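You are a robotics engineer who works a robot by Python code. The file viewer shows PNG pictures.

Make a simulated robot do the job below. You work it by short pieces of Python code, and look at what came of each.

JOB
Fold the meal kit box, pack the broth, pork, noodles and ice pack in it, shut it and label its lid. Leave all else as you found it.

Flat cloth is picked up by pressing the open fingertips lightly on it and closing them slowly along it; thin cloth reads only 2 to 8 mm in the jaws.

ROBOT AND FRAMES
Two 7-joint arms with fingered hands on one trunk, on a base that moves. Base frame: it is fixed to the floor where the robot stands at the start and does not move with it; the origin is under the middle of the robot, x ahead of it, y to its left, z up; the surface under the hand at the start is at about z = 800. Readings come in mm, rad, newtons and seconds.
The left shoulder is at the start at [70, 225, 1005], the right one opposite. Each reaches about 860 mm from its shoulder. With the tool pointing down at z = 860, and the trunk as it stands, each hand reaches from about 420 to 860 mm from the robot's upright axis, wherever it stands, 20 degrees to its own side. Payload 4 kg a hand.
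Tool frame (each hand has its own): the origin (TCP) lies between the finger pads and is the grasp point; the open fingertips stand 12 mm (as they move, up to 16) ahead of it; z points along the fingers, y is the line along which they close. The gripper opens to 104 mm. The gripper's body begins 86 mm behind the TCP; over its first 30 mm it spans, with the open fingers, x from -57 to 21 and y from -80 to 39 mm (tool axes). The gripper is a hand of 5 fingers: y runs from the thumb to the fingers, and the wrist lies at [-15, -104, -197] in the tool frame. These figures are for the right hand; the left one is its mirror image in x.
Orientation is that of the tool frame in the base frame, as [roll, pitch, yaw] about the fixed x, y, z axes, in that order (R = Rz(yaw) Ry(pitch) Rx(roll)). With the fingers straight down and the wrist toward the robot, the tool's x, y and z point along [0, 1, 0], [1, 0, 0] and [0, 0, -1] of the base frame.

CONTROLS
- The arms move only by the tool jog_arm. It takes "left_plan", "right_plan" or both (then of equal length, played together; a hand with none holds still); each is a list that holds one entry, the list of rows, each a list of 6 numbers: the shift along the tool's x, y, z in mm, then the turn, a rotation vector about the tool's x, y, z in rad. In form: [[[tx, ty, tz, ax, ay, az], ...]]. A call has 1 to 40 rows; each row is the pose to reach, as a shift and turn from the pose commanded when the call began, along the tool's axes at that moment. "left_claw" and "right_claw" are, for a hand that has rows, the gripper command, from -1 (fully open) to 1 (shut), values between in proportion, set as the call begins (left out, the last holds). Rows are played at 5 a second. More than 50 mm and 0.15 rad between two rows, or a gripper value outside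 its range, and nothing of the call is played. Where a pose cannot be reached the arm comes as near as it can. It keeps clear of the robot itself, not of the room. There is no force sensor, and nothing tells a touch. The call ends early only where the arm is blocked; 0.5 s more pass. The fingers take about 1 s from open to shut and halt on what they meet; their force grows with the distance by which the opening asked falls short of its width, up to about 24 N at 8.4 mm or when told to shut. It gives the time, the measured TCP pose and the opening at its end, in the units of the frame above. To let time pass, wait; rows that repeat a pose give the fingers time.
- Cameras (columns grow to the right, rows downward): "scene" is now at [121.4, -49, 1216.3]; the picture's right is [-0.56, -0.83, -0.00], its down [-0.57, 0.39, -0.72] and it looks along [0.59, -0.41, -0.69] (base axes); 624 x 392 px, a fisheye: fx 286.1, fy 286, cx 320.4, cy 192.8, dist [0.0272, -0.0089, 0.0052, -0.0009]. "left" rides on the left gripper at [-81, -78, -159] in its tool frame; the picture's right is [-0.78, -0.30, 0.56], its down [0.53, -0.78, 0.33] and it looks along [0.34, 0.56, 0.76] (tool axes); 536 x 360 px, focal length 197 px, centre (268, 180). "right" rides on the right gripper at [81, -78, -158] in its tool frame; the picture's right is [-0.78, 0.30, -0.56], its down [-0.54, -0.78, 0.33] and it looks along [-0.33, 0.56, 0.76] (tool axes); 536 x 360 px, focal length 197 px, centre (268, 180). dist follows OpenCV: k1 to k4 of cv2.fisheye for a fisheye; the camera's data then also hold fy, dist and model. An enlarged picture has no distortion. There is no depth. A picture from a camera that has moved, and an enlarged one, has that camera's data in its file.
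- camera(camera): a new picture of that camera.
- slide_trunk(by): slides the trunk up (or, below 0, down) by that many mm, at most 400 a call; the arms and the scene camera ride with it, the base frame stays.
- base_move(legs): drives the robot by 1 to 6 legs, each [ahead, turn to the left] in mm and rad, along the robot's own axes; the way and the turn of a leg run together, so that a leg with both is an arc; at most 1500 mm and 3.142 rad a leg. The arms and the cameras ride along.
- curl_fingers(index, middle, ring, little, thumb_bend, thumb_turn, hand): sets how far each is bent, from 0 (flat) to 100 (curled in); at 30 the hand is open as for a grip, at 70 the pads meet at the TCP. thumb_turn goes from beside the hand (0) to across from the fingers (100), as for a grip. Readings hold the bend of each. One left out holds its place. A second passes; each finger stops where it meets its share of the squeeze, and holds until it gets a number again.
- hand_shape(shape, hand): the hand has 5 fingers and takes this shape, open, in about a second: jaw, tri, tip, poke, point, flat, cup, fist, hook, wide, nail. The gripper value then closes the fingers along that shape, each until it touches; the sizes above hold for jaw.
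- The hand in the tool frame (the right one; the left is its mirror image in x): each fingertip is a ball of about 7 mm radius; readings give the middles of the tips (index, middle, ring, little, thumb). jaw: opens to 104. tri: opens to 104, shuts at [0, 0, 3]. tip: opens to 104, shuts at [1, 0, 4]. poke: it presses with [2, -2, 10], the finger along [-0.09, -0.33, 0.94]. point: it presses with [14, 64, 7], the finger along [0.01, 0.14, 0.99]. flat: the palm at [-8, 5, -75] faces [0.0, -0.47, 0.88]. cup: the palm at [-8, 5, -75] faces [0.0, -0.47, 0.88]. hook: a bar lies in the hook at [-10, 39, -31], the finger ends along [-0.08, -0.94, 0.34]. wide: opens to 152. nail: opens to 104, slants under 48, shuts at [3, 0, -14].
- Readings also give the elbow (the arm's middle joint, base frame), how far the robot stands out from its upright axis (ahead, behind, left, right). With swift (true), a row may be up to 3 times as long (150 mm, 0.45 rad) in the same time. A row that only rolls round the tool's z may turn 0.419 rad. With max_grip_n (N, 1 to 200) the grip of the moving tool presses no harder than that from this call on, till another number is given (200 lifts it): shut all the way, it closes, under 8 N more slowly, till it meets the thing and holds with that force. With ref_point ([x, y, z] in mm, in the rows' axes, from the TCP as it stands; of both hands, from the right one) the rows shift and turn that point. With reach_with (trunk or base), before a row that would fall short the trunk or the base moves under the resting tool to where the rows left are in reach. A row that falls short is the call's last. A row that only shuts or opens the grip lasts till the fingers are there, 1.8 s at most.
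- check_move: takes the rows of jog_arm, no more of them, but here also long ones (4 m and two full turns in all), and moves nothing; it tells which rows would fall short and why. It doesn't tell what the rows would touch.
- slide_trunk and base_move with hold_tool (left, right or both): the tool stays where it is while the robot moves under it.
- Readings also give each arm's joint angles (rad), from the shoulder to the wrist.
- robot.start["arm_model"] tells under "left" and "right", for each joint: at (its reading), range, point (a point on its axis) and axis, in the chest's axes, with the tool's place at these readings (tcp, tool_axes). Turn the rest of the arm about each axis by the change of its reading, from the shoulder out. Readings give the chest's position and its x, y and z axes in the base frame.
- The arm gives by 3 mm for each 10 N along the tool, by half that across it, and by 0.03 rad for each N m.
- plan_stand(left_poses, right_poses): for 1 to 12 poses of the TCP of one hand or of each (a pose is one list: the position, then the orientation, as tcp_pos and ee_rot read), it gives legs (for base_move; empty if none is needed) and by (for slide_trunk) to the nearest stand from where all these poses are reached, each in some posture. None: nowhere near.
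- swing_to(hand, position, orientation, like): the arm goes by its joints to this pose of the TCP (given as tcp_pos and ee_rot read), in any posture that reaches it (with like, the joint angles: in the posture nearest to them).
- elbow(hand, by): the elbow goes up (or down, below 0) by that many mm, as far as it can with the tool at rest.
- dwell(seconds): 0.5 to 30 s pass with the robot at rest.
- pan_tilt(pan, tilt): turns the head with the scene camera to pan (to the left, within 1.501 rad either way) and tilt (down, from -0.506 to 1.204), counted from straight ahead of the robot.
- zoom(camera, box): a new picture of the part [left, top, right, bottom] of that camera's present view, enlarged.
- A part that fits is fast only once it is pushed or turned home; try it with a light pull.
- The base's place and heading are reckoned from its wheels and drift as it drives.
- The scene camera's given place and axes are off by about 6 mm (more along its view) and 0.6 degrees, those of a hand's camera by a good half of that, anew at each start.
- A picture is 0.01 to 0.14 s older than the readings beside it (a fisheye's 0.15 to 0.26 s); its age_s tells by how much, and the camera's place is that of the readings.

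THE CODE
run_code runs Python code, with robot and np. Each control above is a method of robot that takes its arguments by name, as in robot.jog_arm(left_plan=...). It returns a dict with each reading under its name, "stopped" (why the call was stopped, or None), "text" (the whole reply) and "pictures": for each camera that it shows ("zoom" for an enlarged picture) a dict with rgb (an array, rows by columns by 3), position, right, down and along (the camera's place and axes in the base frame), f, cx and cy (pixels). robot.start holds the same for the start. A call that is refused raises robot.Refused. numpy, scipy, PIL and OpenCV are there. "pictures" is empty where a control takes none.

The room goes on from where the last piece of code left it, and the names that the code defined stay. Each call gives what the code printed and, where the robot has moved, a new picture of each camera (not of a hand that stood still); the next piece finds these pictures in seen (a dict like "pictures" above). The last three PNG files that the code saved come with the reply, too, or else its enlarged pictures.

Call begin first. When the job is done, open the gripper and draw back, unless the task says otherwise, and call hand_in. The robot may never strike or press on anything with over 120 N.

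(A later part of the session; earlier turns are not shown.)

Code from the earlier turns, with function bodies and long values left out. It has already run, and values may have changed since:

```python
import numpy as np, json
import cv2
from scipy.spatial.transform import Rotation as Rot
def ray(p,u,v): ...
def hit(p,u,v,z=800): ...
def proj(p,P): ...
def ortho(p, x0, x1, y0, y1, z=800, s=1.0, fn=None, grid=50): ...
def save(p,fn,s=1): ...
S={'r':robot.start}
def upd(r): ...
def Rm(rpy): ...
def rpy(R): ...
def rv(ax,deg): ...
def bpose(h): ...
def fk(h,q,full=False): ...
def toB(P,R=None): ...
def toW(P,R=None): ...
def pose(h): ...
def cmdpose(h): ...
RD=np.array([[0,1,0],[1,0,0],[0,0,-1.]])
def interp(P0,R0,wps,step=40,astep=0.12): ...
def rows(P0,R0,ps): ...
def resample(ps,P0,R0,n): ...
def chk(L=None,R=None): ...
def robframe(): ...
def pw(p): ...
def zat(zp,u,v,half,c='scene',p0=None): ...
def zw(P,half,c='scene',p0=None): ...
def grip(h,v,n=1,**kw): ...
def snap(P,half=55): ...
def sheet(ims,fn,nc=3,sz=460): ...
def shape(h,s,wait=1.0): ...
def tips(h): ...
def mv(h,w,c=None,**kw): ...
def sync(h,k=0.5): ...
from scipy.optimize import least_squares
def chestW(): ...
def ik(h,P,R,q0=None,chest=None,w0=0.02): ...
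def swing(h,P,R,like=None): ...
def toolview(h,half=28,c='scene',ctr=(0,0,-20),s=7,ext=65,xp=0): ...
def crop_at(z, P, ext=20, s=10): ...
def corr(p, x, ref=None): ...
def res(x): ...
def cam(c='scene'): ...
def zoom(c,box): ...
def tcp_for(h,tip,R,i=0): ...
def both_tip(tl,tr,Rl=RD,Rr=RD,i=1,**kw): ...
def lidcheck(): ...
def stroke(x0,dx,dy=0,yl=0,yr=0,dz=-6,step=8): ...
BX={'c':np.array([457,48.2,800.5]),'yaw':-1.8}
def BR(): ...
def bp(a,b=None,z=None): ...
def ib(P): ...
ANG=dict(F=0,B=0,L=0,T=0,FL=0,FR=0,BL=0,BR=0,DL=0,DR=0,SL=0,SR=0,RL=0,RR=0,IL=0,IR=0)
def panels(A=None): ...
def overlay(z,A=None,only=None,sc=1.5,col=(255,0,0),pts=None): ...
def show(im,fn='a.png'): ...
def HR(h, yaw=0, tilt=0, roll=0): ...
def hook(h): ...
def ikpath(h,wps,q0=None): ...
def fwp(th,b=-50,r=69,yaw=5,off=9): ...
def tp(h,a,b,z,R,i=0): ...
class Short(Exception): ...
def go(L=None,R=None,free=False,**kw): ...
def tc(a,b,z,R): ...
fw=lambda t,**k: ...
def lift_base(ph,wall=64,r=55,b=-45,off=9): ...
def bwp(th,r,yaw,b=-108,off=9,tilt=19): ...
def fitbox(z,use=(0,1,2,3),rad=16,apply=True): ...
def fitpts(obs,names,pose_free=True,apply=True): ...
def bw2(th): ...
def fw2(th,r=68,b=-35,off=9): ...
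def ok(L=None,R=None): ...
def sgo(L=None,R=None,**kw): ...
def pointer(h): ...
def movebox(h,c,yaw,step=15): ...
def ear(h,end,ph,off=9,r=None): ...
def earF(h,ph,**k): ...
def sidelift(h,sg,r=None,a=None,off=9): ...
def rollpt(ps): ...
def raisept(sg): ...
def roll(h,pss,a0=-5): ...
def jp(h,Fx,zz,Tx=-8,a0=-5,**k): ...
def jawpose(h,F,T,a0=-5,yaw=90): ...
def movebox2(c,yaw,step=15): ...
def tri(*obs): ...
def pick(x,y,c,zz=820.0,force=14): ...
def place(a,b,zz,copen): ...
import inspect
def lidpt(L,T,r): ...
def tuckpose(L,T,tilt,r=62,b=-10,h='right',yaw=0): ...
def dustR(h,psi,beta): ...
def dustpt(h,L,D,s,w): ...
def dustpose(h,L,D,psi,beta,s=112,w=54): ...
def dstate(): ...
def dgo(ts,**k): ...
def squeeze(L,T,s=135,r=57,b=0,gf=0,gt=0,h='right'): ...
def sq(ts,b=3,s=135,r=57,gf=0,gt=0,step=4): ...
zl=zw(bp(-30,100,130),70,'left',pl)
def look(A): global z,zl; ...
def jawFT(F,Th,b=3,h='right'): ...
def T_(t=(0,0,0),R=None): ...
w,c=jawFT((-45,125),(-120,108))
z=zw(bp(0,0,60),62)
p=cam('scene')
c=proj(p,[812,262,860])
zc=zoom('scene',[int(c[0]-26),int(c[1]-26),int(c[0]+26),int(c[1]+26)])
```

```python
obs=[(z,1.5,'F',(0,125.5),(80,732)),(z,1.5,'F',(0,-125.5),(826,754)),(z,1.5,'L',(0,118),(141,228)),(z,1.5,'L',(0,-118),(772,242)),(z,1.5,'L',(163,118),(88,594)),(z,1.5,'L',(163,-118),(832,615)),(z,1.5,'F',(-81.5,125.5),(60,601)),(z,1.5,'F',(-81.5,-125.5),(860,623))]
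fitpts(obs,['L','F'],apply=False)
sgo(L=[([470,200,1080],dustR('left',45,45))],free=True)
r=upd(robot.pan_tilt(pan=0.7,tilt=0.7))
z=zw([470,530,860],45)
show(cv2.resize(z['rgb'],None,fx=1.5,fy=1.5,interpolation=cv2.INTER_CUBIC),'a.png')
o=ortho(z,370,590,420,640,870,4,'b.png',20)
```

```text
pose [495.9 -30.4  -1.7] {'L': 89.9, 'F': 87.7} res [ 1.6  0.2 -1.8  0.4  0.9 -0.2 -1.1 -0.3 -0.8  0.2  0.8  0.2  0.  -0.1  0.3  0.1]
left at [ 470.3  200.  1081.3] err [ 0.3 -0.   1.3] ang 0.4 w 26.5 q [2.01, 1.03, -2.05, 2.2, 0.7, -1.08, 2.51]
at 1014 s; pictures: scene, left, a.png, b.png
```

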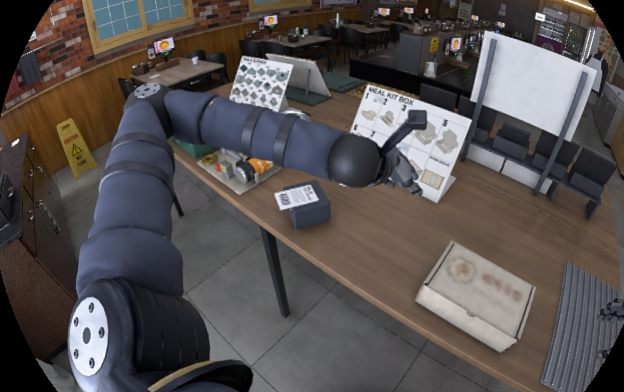

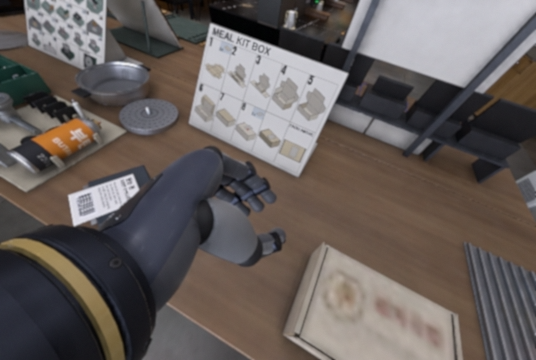

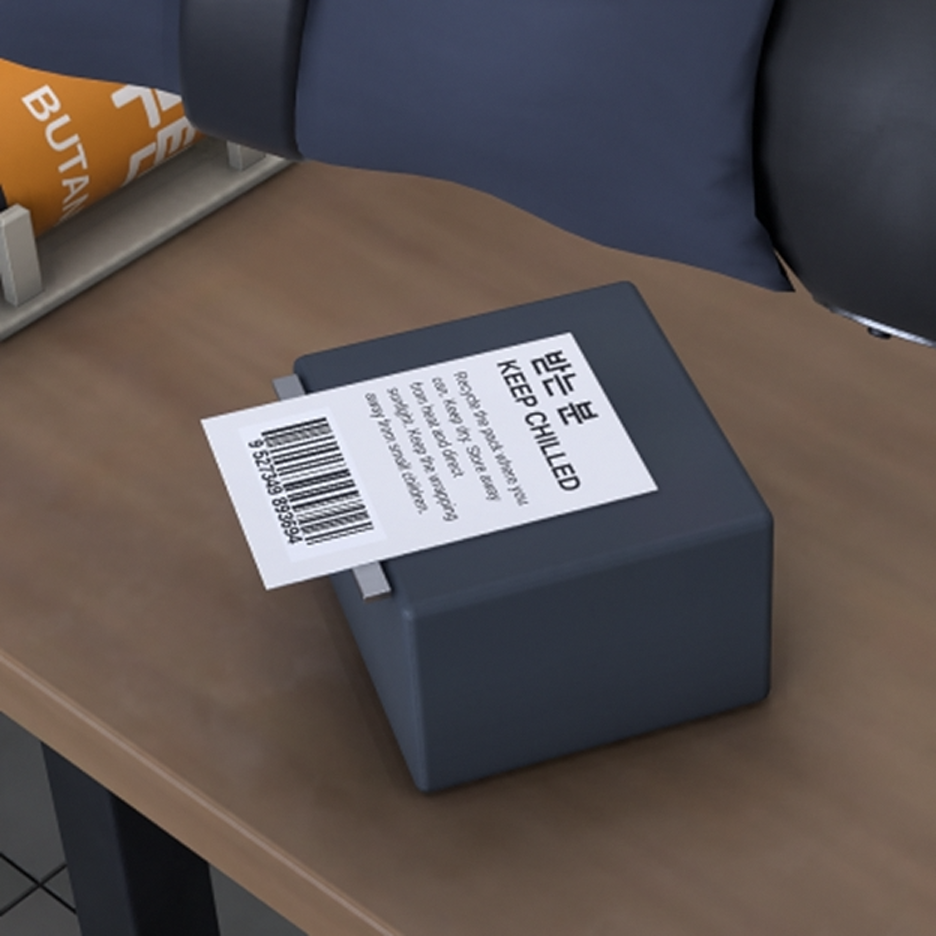

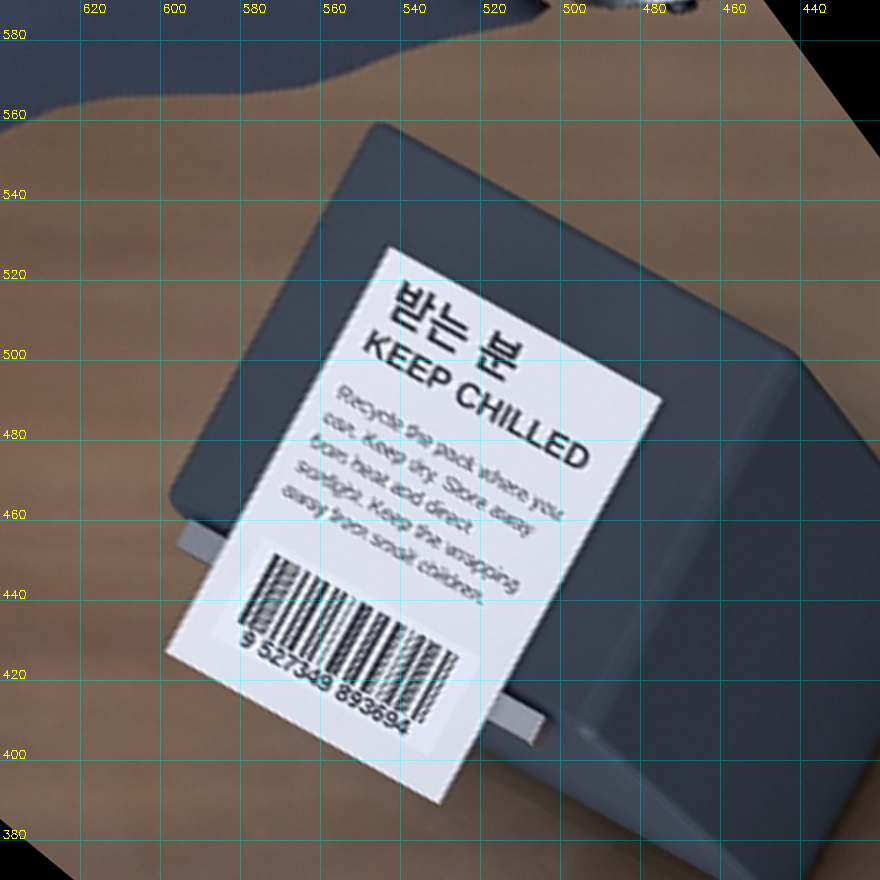

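```python
BX['c'][:2]=[496.3,-30.5];BX['yaw']=-1.75;ANG['L']=89.7;ANG['F']=87.7
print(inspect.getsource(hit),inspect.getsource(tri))
for (ub,vb),(ut,vt) in (((425,794),(413,612)),((768,698),(772,516))):
    B=hit(z,ub/1.5,vb/1.5,799.5)
    zs=np.arange(840,900,0.5);e=[np.linalg.norm(hit(z,ut/1.5,vt/1.5,k)[:2]-B[:2]) for k in zs];print(B,zs[np.argmin(e)],min(e))
def RW(yaw,tilt): return rv([0,0,1],yaw)@rv([0,1,0],-tilt)@RD
LC=np.array([hit(z,u/1.5,v/1.5,871) for u,v in ((570,333),(658,489),(266,590),(201,420))]);print(LC)
ax=(LC[0]+LC[1]-LC[2]-LC[3]);ax/=np.linalg.norm(ax);lyaw=np.degrees(np.arctan2(ax[1],ax[0]));print(lyaw)
E=(LC[2]+LC[3])/2
for tl in (50,60,70):
    R=RW(lyaw,tl)
    for q0 in ([1.1,1.3,-0.9,1.9,1.5,-1.1,0.1],None):
        ikpath('left',[(E-ax*50,R),(E+ax*13,R),(E+ax*13+[0,0,120],R),(np.array([450,200,1000]),RW(-15,tl)),(bp(-45,-20,130),HR('left',0,tl)),(bp(-45,-20,100),HR('left',0,tl-10))],q0=q0);print()
```

```text
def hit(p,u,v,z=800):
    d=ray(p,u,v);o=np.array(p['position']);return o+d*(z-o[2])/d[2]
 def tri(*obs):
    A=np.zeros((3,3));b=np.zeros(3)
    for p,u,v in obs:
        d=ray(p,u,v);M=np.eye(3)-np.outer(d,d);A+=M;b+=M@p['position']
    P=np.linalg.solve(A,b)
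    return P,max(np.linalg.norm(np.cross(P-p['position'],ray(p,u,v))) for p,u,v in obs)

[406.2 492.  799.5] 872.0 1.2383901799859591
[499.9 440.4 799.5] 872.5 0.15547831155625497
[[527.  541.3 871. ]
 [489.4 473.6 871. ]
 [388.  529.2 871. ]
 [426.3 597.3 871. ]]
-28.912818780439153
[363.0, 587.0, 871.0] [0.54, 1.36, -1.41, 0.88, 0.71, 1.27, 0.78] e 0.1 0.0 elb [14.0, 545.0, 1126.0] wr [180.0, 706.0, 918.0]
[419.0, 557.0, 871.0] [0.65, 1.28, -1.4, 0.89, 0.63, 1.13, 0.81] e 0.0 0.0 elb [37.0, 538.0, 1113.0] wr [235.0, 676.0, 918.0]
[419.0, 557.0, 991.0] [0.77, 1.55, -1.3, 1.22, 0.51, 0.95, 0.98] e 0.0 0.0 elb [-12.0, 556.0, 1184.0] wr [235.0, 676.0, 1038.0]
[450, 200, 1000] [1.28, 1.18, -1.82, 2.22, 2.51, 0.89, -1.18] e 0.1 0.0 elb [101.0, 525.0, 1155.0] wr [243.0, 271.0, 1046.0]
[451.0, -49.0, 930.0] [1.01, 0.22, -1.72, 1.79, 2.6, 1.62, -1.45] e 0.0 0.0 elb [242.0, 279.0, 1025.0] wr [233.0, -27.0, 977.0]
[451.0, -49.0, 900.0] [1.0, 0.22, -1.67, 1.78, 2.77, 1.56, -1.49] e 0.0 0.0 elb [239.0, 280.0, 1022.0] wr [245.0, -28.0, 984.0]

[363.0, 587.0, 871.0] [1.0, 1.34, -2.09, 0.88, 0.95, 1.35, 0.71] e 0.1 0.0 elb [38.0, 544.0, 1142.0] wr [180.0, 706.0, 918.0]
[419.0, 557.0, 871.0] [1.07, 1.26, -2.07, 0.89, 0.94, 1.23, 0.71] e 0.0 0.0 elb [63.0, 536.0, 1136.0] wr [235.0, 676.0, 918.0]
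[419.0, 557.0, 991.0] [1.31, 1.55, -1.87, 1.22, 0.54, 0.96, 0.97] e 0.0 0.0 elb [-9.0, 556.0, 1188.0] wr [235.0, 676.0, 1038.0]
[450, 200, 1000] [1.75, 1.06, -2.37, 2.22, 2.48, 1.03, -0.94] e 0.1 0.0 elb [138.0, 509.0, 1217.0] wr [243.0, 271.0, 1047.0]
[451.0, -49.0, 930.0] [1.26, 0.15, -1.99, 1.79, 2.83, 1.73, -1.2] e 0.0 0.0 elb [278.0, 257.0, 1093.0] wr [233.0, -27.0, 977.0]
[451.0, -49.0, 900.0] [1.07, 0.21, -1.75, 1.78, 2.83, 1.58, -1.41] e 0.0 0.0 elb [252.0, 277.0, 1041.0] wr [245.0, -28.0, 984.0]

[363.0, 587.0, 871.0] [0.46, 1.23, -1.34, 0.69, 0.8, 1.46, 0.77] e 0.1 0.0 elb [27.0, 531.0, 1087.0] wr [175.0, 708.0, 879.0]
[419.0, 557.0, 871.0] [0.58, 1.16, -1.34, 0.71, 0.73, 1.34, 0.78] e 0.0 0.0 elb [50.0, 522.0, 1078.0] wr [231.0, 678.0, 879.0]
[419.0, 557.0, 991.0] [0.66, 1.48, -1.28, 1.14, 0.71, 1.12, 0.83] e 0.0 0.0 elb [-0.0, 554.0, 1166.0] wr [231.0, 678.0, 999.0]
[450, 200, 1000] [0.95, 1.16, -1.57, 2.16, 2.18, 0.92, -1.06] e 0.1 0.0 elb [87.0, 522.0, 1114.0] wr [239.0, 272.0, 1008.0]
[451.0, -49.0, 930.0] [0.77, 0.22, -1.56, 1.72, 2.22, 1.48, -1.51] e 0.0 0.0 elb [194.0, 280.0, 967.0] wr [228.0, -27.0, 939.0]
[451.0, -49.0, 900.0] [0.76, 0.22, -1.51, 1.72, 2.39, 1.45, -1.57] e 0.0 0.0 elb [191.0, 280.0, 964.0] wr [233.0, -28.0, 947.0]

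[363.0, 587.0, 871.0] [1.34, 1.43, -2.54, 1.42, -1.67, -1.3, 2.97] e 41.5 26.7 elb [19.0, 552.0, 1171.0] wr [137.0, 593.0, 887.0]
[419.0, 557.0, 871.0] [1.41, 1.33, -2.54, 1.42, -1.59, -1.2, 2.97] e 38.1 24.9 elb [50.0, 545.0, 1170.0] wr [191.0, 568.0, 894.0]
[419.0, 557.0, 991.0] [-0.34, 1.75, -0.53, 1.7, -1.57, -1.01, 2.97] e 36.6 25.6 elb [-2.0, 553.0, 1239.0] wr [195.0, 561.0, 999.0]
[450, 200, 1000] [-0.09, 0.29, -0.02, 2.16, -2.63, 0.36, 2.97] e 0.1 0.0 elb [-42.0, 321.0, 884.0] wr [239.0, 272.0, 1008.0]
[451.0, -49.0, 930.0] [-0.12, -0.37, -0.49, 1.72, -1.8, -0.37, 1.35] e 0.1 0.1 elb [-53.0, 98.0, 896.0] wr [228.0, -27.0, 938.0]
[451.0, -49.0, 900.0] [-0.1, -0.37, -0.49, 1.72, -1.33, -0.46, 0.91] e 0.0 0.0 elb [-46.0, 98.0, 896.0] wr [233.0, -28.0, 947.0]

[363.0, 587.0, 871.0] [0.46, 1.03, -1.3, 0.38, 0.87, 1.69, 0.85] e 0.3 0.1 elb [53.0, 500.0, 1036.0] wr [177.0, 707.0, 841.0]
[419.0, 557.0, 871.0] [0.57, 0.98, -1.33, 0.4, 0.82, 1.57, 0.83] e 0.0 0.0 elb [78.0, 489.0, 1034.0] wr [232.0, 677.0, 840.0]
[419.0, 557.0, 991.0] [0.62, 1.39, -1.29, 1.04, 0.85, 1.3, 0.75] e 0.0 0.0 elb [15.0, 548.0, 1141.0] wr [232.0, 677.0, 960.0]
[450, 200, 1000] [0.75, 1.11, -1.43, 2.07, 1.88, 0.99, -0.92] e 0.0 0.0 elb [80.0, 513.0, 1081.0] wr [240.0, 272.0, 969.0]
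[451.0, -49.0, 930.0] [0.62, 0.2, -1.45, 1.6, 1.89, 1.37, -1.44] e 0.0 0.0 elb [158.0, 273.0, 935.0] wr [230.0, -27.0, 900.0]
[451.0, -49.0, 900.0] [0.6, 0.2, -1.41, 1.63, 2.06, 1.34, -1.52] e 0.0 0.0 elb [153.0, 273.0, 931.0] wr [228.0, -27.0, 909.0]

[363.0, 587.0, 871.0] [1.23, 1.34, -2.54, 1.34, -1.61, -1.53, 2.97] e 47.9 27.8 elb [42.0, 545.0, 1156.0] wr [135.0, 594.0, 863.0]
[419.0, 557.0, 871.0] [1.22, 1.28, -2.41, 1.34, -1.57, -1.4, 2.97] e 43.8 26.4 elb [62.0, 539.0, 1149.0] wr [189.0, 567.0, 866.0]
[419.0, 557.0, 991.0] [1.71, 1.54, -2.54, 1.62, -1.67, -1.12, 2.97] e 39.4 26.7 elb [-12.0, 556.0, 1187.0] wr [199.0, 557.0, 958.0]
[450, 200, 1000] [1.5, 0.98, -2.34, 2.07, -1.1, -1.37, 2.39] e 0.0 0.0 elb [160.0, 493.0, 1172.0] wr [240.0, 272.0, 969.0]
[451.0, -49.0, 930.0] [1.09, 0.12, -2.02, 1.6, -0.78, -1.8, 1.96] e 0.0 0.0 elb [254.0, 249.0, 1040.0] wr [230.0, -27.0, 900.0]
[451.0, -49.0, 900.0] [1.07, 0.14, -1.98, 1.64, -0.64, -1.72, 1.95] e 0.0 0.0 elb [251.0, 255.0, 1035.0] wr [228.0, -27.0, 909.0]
at 1014 s; pictures: none, as the robot has not moved
```

```python
LC=np.array([hit(z,u/1.5,v/1.5,872.5) for u,v in ((570,333),(658,489),(266,590),(201,420))]);E=(LC[2]+LC[3])/2;print(E,np.linalg.norm(LC[0]-LC[1]),np.linalg.norm(LC[1]-LC[2]))
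RLb=RW(lyaw,58)
sgo(L=[([420,380,1080],dustR('left',50,45))],free=True)
qL=ik('left',E-ax*50+[0,0,130],RLb,q0=[0.8,1.5,-1.4,1.2,0.6,1.0,0.9])[0];print(qL)
swing('left',E-ax*50+[0,0,130],RLb,like=qL)
path=[(E-ax*50,RLb),(E+ax*13,RLb),(E+ax*13+[0,0,110],RLb),(np.array([440,380,990]),RW(-25,58)),(np.array([450,200,990]),RW(-15,58)),(bp(-45,-20,170),HR('left',0,58)),(bp(-45,-20,105),HR('left',0,55))]
print(ok(path,None))
```

```text
[406.1 561.9 872.5] 77.14667548863596 115.31028298901605
left at [ 419.9  381.  1079.5] err [-0.1  1.  -0.5] ang 0.3 w 26.5 q [2.06, 1.63, -2.02, 2.21, 0.86, -0.9, 1.94]
[ 0.8  1.6 -1.5  1.2  0.8  1.2  0.8]
left [ 361.7  585.7 1002.2] [1.5, 1.62, -2.17, 1.18, 0.69, 1.21, 0.87] elbow [ -35.9  557.6 1190.8]
True
at 1019 s; pictures: scene, left
```

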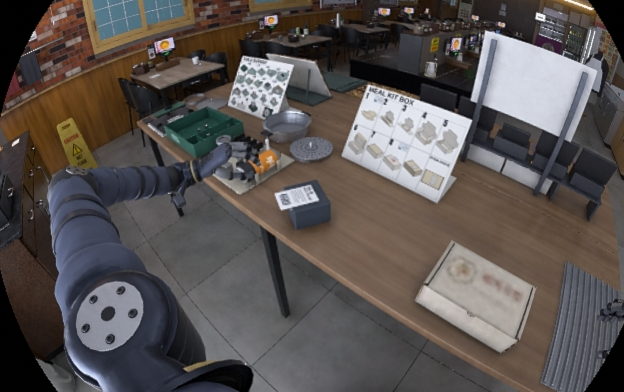

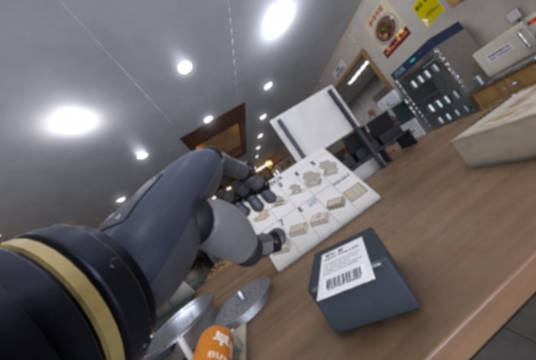

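```python
def lp(d,dz=0,R=None):
    R=RLb if R is None else R
    return (E+ax*d+[0,0,dz]-R@np.array([0,0,4.]),R)
sgo(L=[lp(-45,60),lp(-45,0),lp(-28,0)],lc=0.35,step=15,free=True)
go(L=lp(-28,0),free=True,quiet=True)
print(tips('left'),S['r']['left_grip_width'])
z=zw([420,555,870],40)
show(overlay(z,only=[],pts=list(tips('left'))+list(LC)),'a.png')
pl=cam('left');zl=zw(E,45,'left',pl)
show(overlay(zl,only=[],pts=list(tips('left'))+list(LC),sc=2),'b.png')
```

```text
left at [377.9 578.8 873.5] err [-0.7  1.8 -1.1] ang 0.3 w 32.0 q [0.92, 1.23, -2.1, 0.77, 1.13, 1.5, 0.68]
[[389.6 564.1 893.1]
 [398.2 579.7 893.1]
 [403.9 594.5 894.7]
 [402.4 613.4 903. ]
 [369.7 582.5 852.3]] 32.0
at 1022 s; pictures: scene, left, a.png, b.png
```

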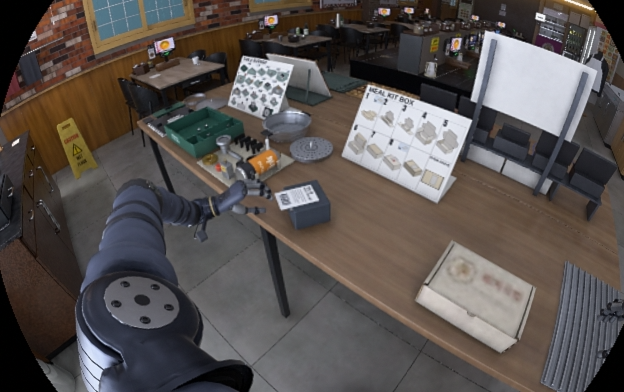

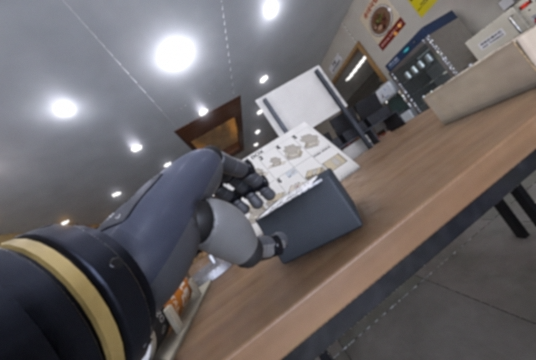

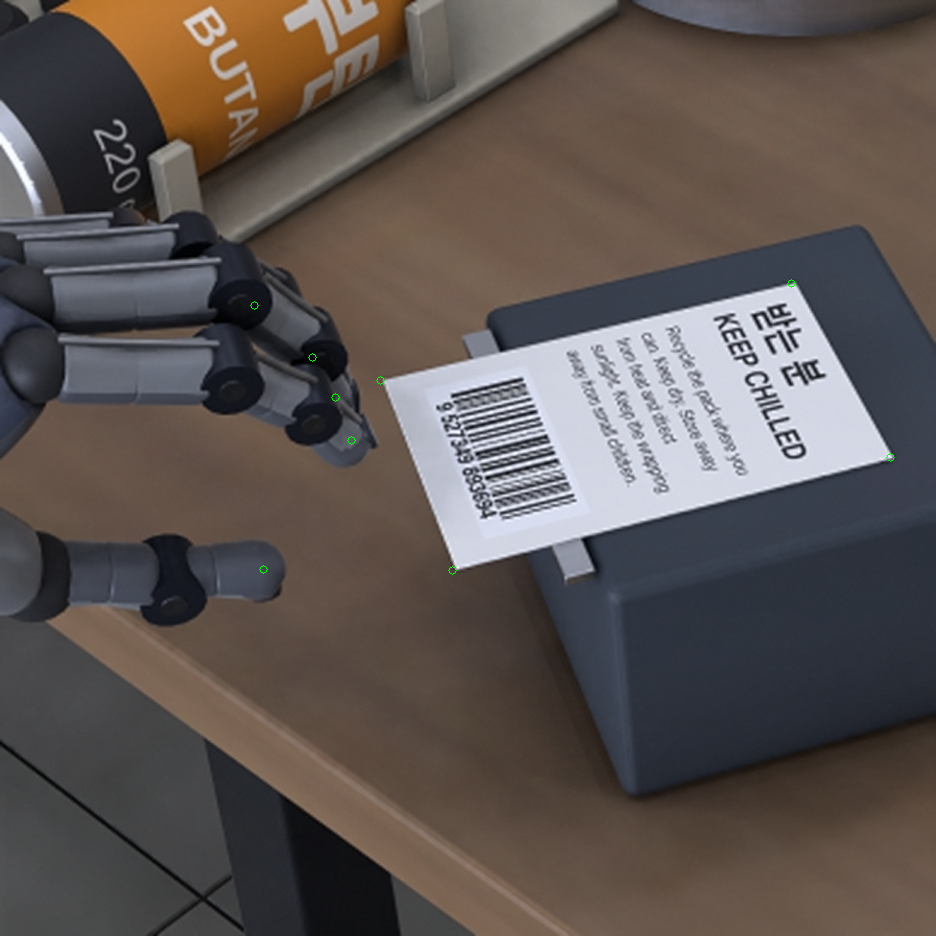

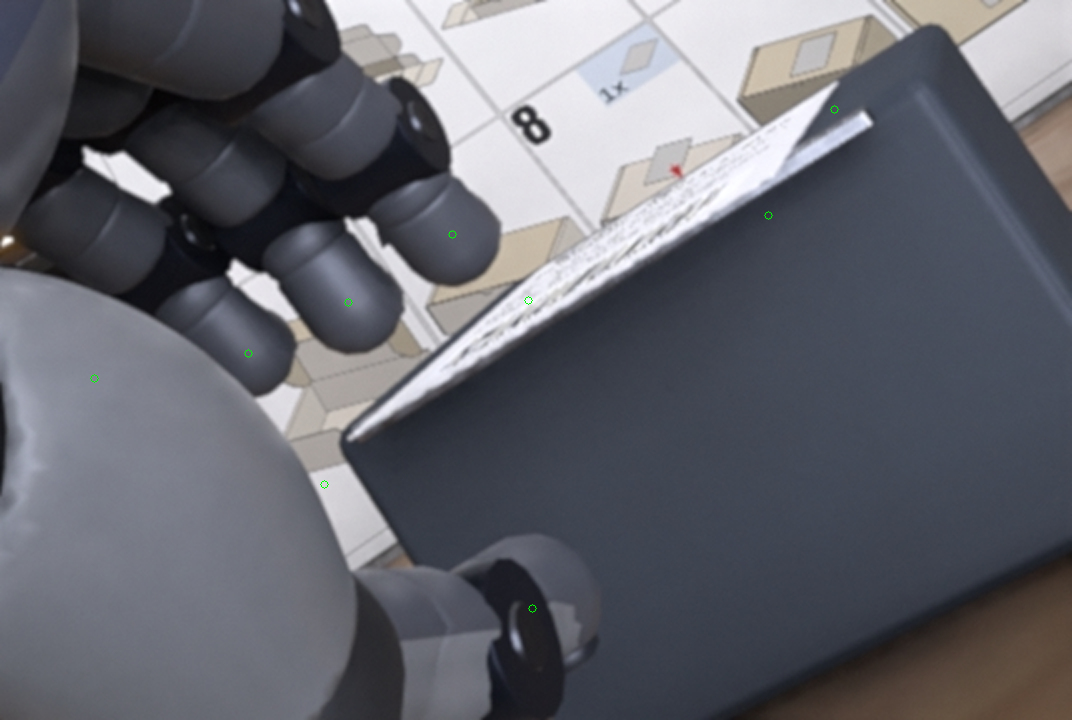

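```python
for s_,l_ in (((891,457),(836,84)),((384,380),(350,437)),((456,569),(735,208)),((593,573),(870,120))):
    print(tri((z,s_[0]/1.5,s_[1]/1.5),(zl,l_[0]/2,l_[1]/2)))
zl2=zoom('left',[255,165,335,225]);show(cv2.resize(zl2['rgb'],None,fx=2,fy=2,interpolation=cv2.INTER_CUBIC),'b.png')
```

```text
(array([485.4, 470.1, 876.5]), np.float64(0.37150301237414035))
(array([422. , 589.6, 877.1]), np.float64(0.954294422314702))
(array([388.4, 529.2, 874. ]), np.float64(2.1571932051837264))
(array([408. , 500.2, 873.5]), np.float64(0.17485768070096452))
at 1022 s; pictures: b.png
```

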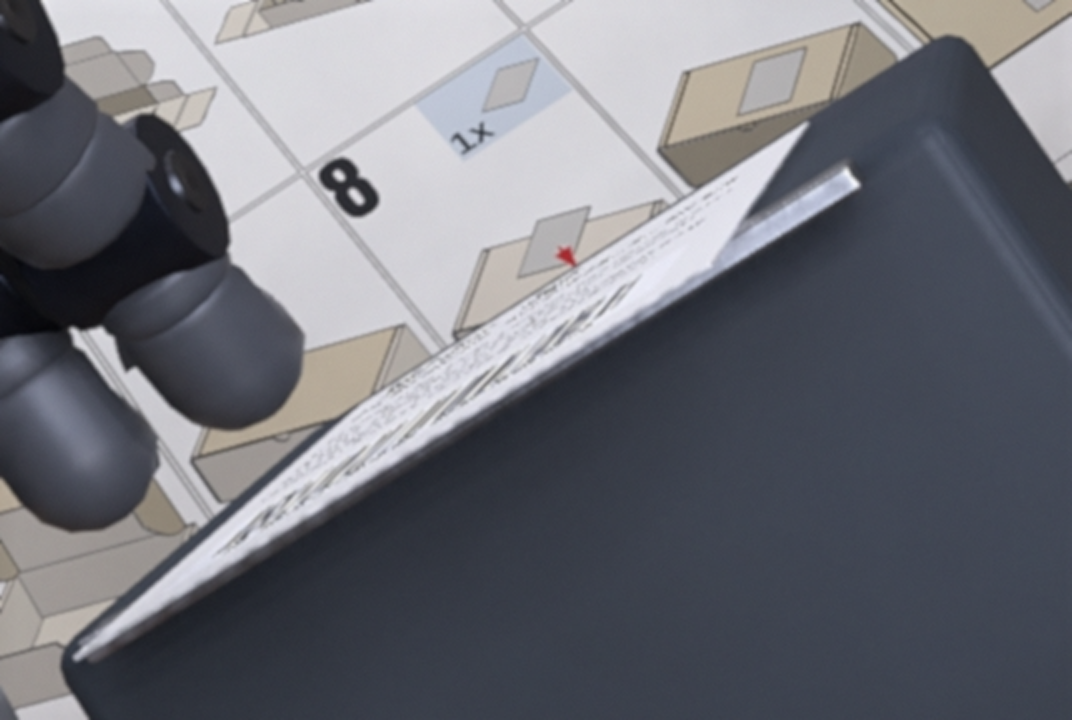

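```python
LC=np.array([hit(z,u/1.5,v/1.5,876) for u,v in ((791,283),(891,457),(456,569),(384,380))]);E=(LC[2]+LC[3])/2;print(LC,E,np.linalg.norm(LC[0]-LC[1]),np.linalg.norm(LC[1]-LC[2]))
ax=(LC[0]+LC[1]-LC[2]-LC[3]);ax/=np.linalg.norm(ax);lyaw=np.degrees(np.arctan2(ax[1],ax[0]));print(lyaw)
RLb=RW(lyaw,60)
sgo(L=[lp(-20),lp(0)],step=6,free=True)
go(L=lp(12),step=4,free=True)
print(tips('left'),S['r']['left_grip_width'])
z=zw([425,555,875],32)
show(overlay(z,only=[],pts=list(tips('left'))+list(LC)),'a.png')
zl=zoom('left',[225,160,345,280]);show(cv2.resize(zl['rgb'],None,fx=2,fy=2,interpolation=cv2.INTER_CUBIC),'b.png')
```

```text
[[522.4 537.4 876. ]
 [485.5 470.  876. ]
 [385.5 524.8 876. ]
 [423.4 592.  876. ]] [404.4 558.4 876. ] 76.82681959733578 114.0100489402246
-28.806597773117335
left at [402.2 558.9 878.6] err [ 0.8 -1.2  0.6] ang 0.3 w 32.0 q [0.95, 1.22, -2.07, 0.81, 1.13, 1.45, 0.65]
left at [411.6 555.3 877.4] err [-0.3  1.  -0.6] ang 0.3 w 32.0 q [0.95, 1.2, -2.06, 0.8, 1.13, 1.43, 0.65]
[[421.9 542.  896. ]
 [430.3 557.7 896.1]
 [435.8 572.6 897.7]
 [433.9 591.5 905.8]
 [403.2 559.7 854.4]] 32.0
at 1025 s; pictures: scene, left, a.png, b.png
```

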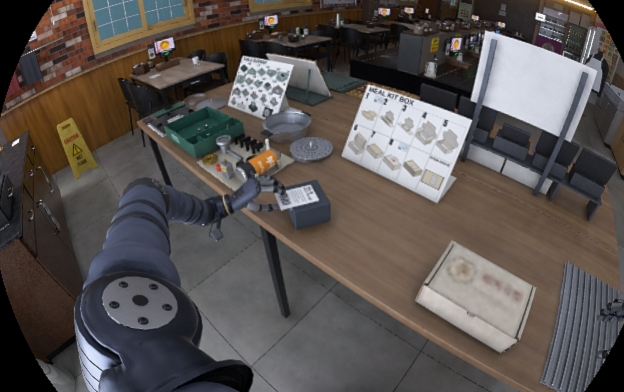

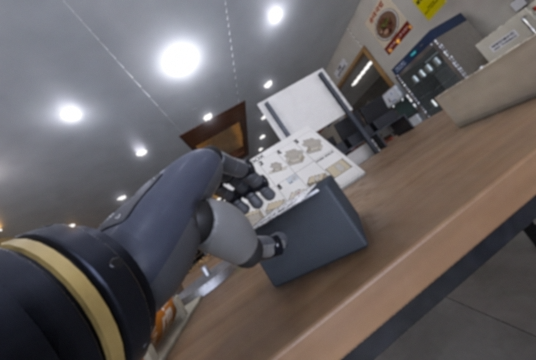

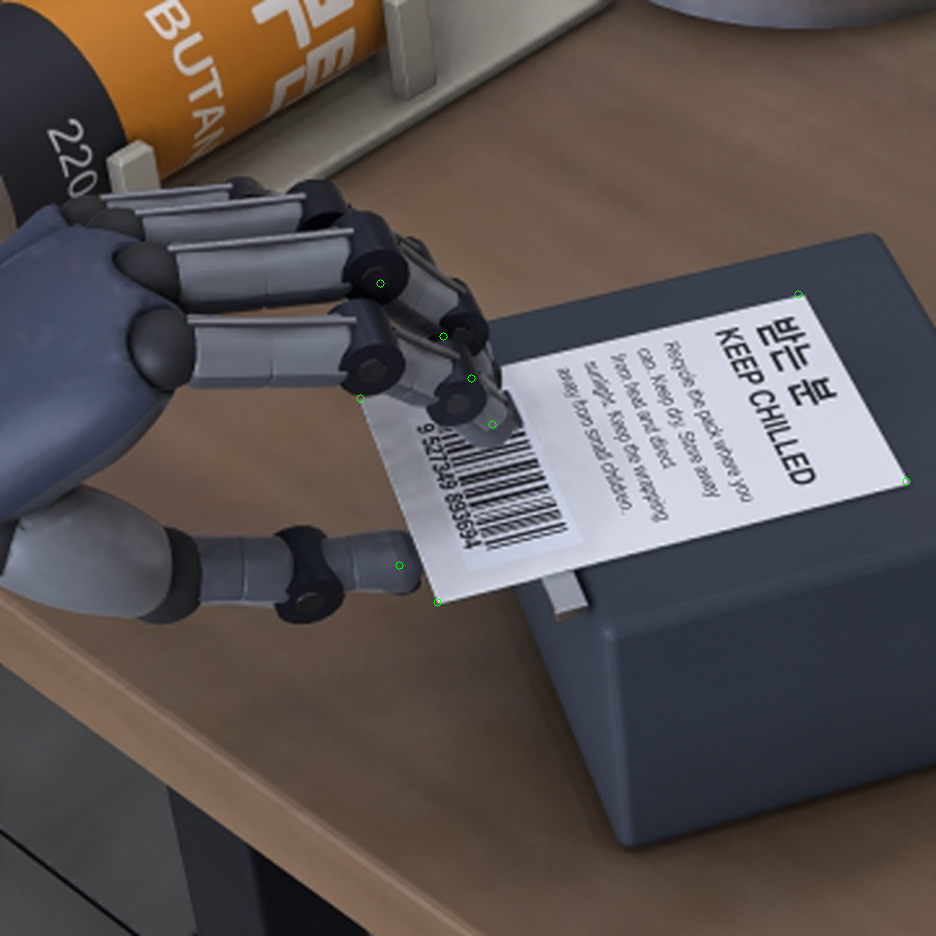

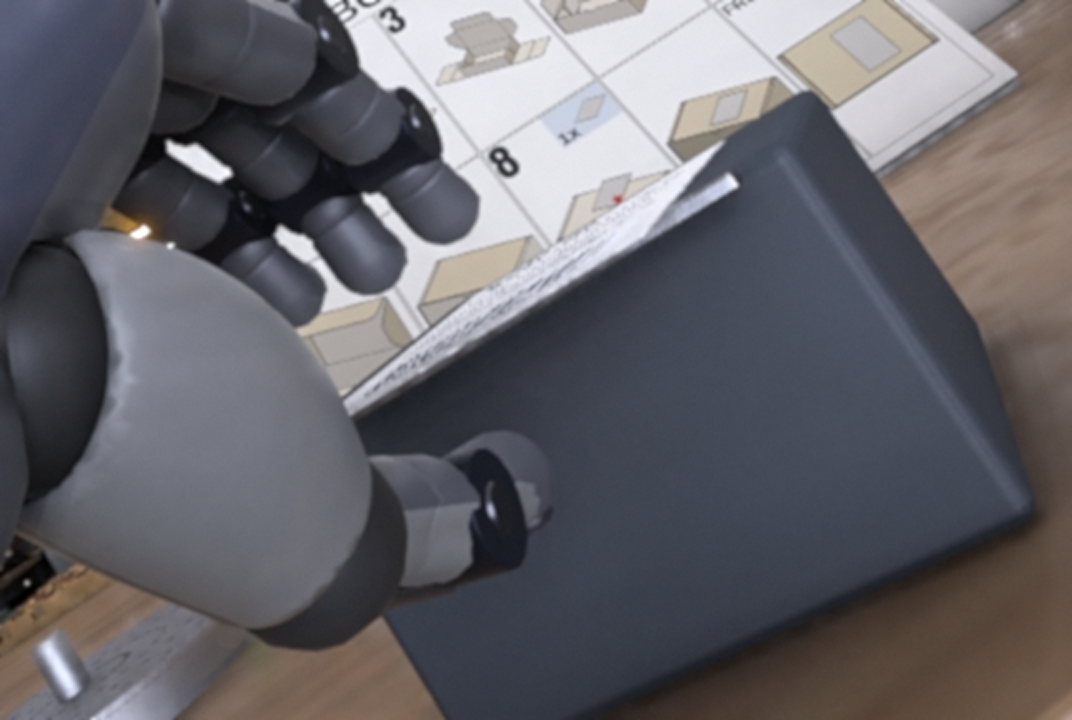

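```python
go(L=lp(15,0.5),step=4,free=True)
r=grip('left',1,10,max_grip_n=6)
print(tips('left'),S['r']['left_grip_width'])
z=zw([425,555,875],32)
show(overlay(z,only=[],pts=list(tips('left'))+list(LC)),'a.png')
zl=zoom('left',[225,160,345,280]);show(cv2.resize(zl['rgb'],None,fx=2,fy=2,interpolation=cv2.INTER_CUBIC),'b.png')
```

```text
left at [414.6 552.9 879.2] err [0.  0.1 0.7] ang 0.3 w 32.0 q [0.96, 1.2, -2.06, 0.81, 1.12, 1.42, 0.65]
[[417.5 545.2 883.1]
 [425.9 558.2 882.1]
 [428.8 576.1 881.8]
 [426.5 595.6 886.9]
 [413.3 554.3 871. ]] 0.0
at 1028 s; pictures: scene, left, a.png, b.png
```

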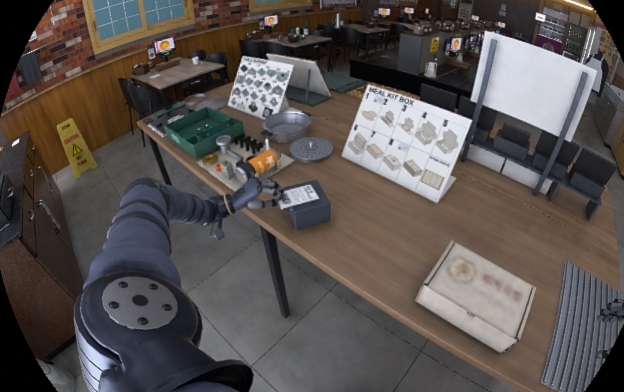

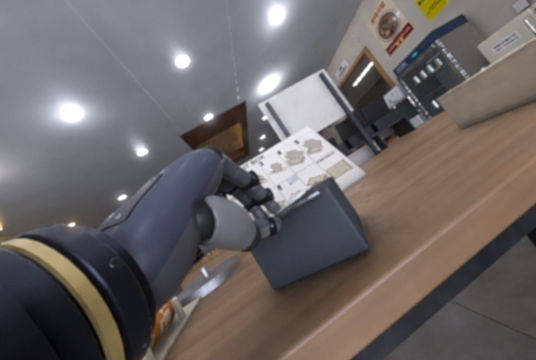

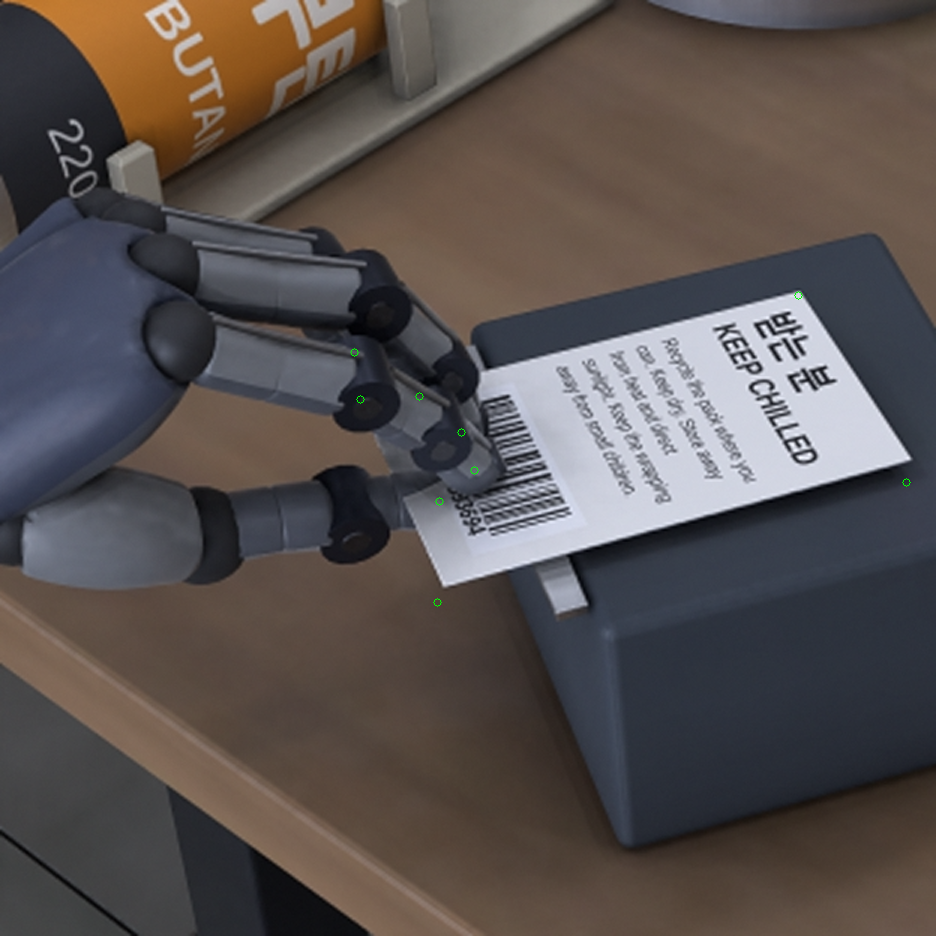

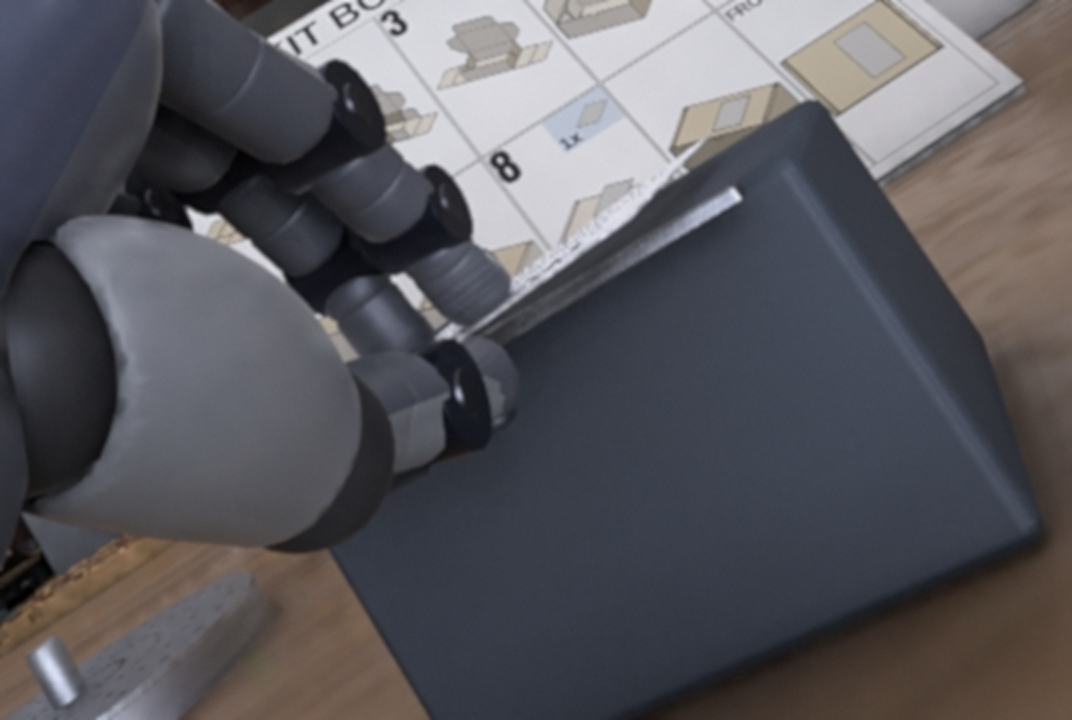

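```python
go(L=lp(13,30),step=4,free=True)
z=zw([435,550,890],36);show(cv2.resize(z['rgb'],None,fx=1.5,fy=1.5,interpolation=cv2.INTER_CUBIC),'c.png')
go(L=lp(10,95),step=7,free=True)
print(tips('left'),S['r']['left_grip_width'])
z=zw([440,545,950],40)
show(overlay(z,only=[],pts=list(tips('left'))),'a.png')
zl=zoom('left',[225,160,385,290]);show(cv2.resize(zl['rgb'],None,fx=2,fy=2,interpolation=cv2.INTER_CUBIC),'b.png')
```

```text
left at [413.5 555.1 908. ] err [0.7 1.2 0. ] ang 0.3 w 0.0 q [1.05, 1.29, -2.04, 0.94, 1.04, 1.35, 0.66]
left at [408.5 554.9 972.4] err [-1.7 -0.4 -0.6] ang 0.2 w 0.0 q [1.21, 1.47, -1.97, 1.13, 0.86, 1.2, 0.74]
[[411.9 547.1 976.5]
 [419.2 560.8 974.6]
 [422.  579.9 973.2]
 [421.1 597.5 980.3]
 [409.2 554.6 966.8]] 0.0
at 1033 s; pictures: scene, left, c.png, a.png, b.png
```

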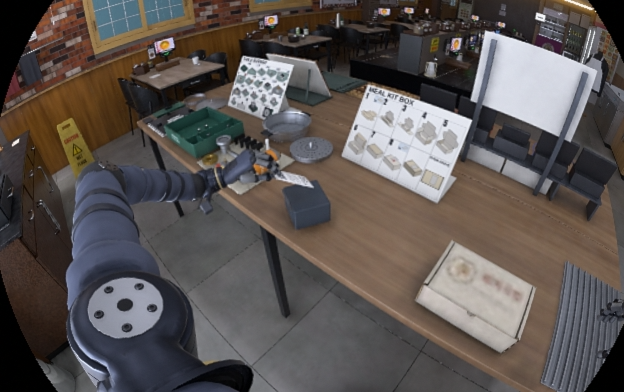

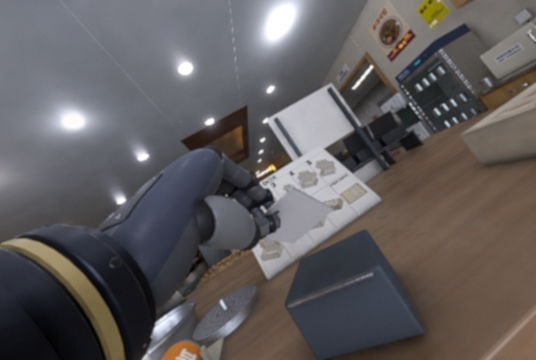

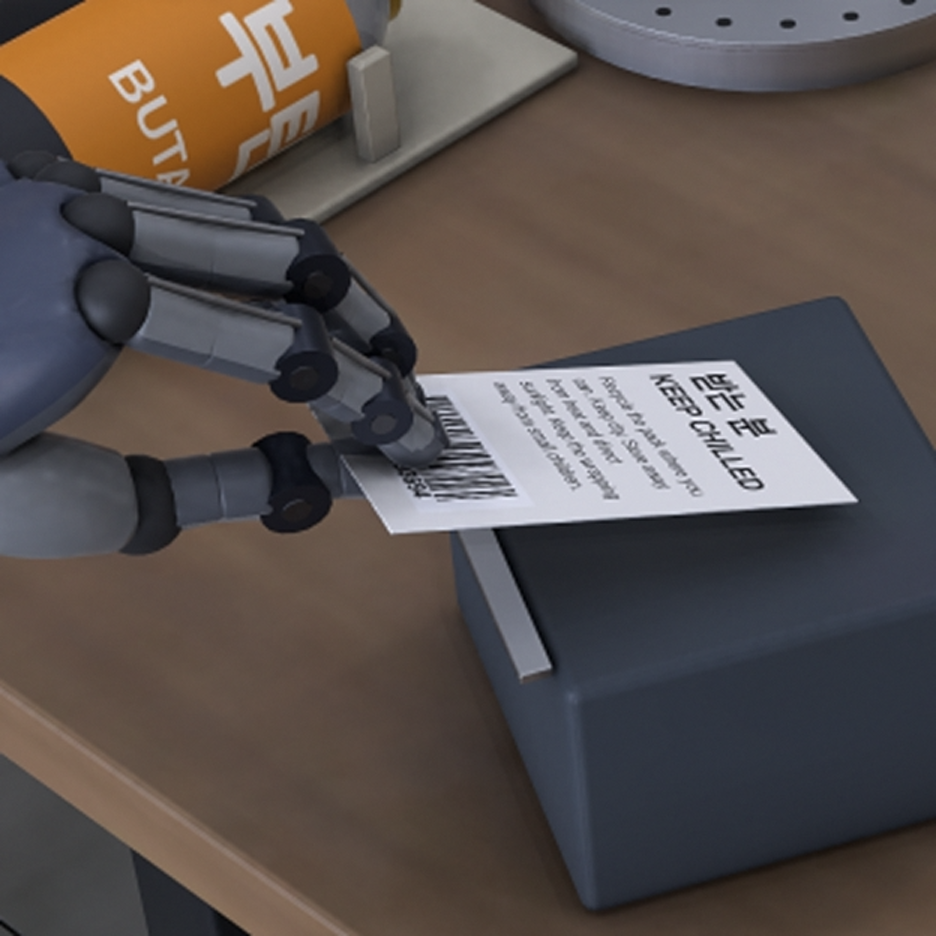

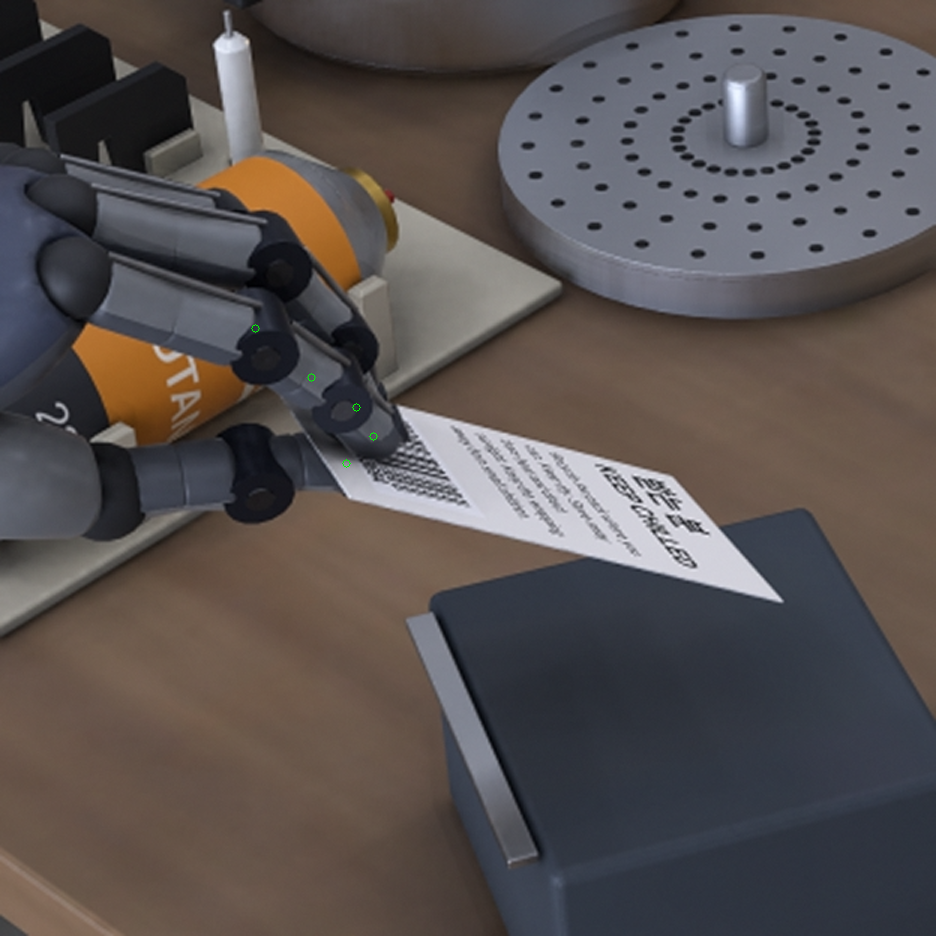

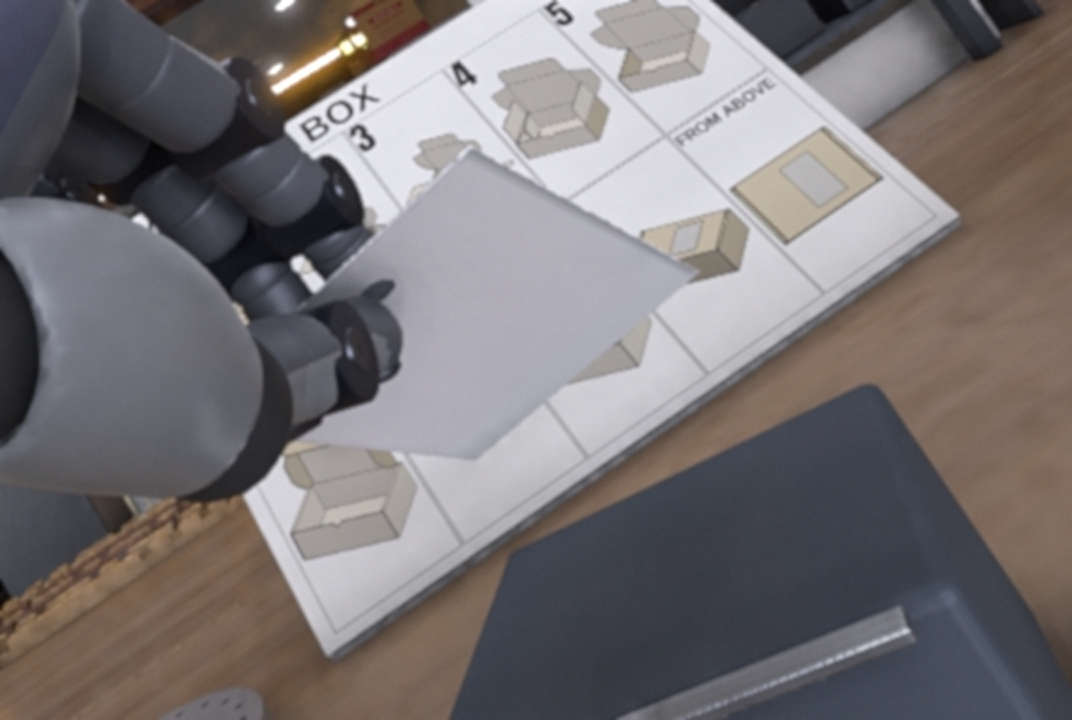

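```python
LL,LW=114.0,76.5
LCOR={'fl':(LL/2,LW/2,0),'fr':(LL/2,-LW/2,0),'nr':(-LL/2,-LW/2,0),'nl':(-LL/2,LW/2,0)}
def fitlab(obs,c0,R0):
    def f(x):
        R=Rot.from_rotvec(x[3:]).as_matrix()@R0;o=[]
        for pic,sc,n,uv in obs:
            P=x[:3]+R@np.array(LCOR[n]);o+=list((proj(pic,P)-np.array(uv)/sc)*np.linalg.norm(P-pic['position'])/pic['f'])
        return np.array(o)
    s=least_squares(f,np.r_[c0,0,0,0]);R=Rot.from_rotvec(s.x[3:]).as_matrix()@R0
    print('centre',s.x[:3],'rpy',np.degrees(Rot.from_matrix(R).as_euler('xyz')),'res',f(s.x));return s.x[:3],R
obs=[(z,1.5,'fl',(670,475)),(z,1.5,'fr',(783,602)),(z,1.5,'nr',(349,498)),(zl,2,'nr',(470,152)),(zl,2,'fr',(698,273)),(zl,2,'fl',(474,459))]
cL,RL_=fitlab(obs,[450,535,950],rv([0,0,1],lyaw)@rv([0,1,0],25))
P,R=pose('left');cT=R.T@(cL-P);RT=R.T@RL_;print(cT,RT)
print((tips('left')-cL)@RL_)
```

```text
centre [443.5 532.1 951.5] rpy [-11.8  28.2 -32. ] res [ 1.  -0.4 -0.1 -0.8 -0.6  0.1  0.2 -0.5  1.2 -0.2 -0.7  1.1]
[-3.   2.7 46.5] [[-0.   1.   0.2]
 [ 0.  -0.2  1. ]
 [ 1.   0.1 -0. ]]
[[-42.4  -5.1   4.7]
 [-42.5  10.5   5.8]
 [-48.7  28.8   4.6]
 [-60.9  42.7   9. ]
 [-43.4   2.1  -5.6]]
at 1033 s; pictures: none, as the robot has not moved
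```

```python
def labpose(c,Rl):
    R=Rl@RT.T;return (np.asarray(c)-R@cT,R)
def RLAB(yaw,pitch): return rv([0,0,1],yaw)@rv([0,1,0],pitch)
path=[labpose([455,450,985],RLAB(-30,28)),labpose([480,300,985],RLAB(-22,28)),labpose([490,150,985],RLAB(-12,28)),labpose(bp(0,20,170),RLAB(BX['yaw'],28)),labpose(bp(6,-20,150),RLAB(BX['yaw'],28))]
fin=[labpose(bp(6,-20,100),RLAB(BX['yaw'],28))]
print(ok(path+fin,None))
sgo(L=path,step=16,astep=0.05,free=True)
r=upd(robot.pan_tilt(pan=0.0,tilt=0.7))
z=zw(bp(0,-20,110),55)
show(overlay(z,only=['L','F'],pts=list(tips('left'))),'a.png')
zl=zoom('left',[225,160,385,290]);show(cv2.resize(zl['rgb'],None,fx=2,fy=2,interpolation=cv2.INTER_CUBIC),'b.png')
```

```text
True
left at [460.  -49.3 970.9] err [ 0.  -0.9 -0.6] ang 0.1 w 0.0 q [1.11, 0.23, -1.81, 1.81, 2.5, 1.62, -1.56]
at 1043 s; pictures: scene, left, a.png, b.png
```

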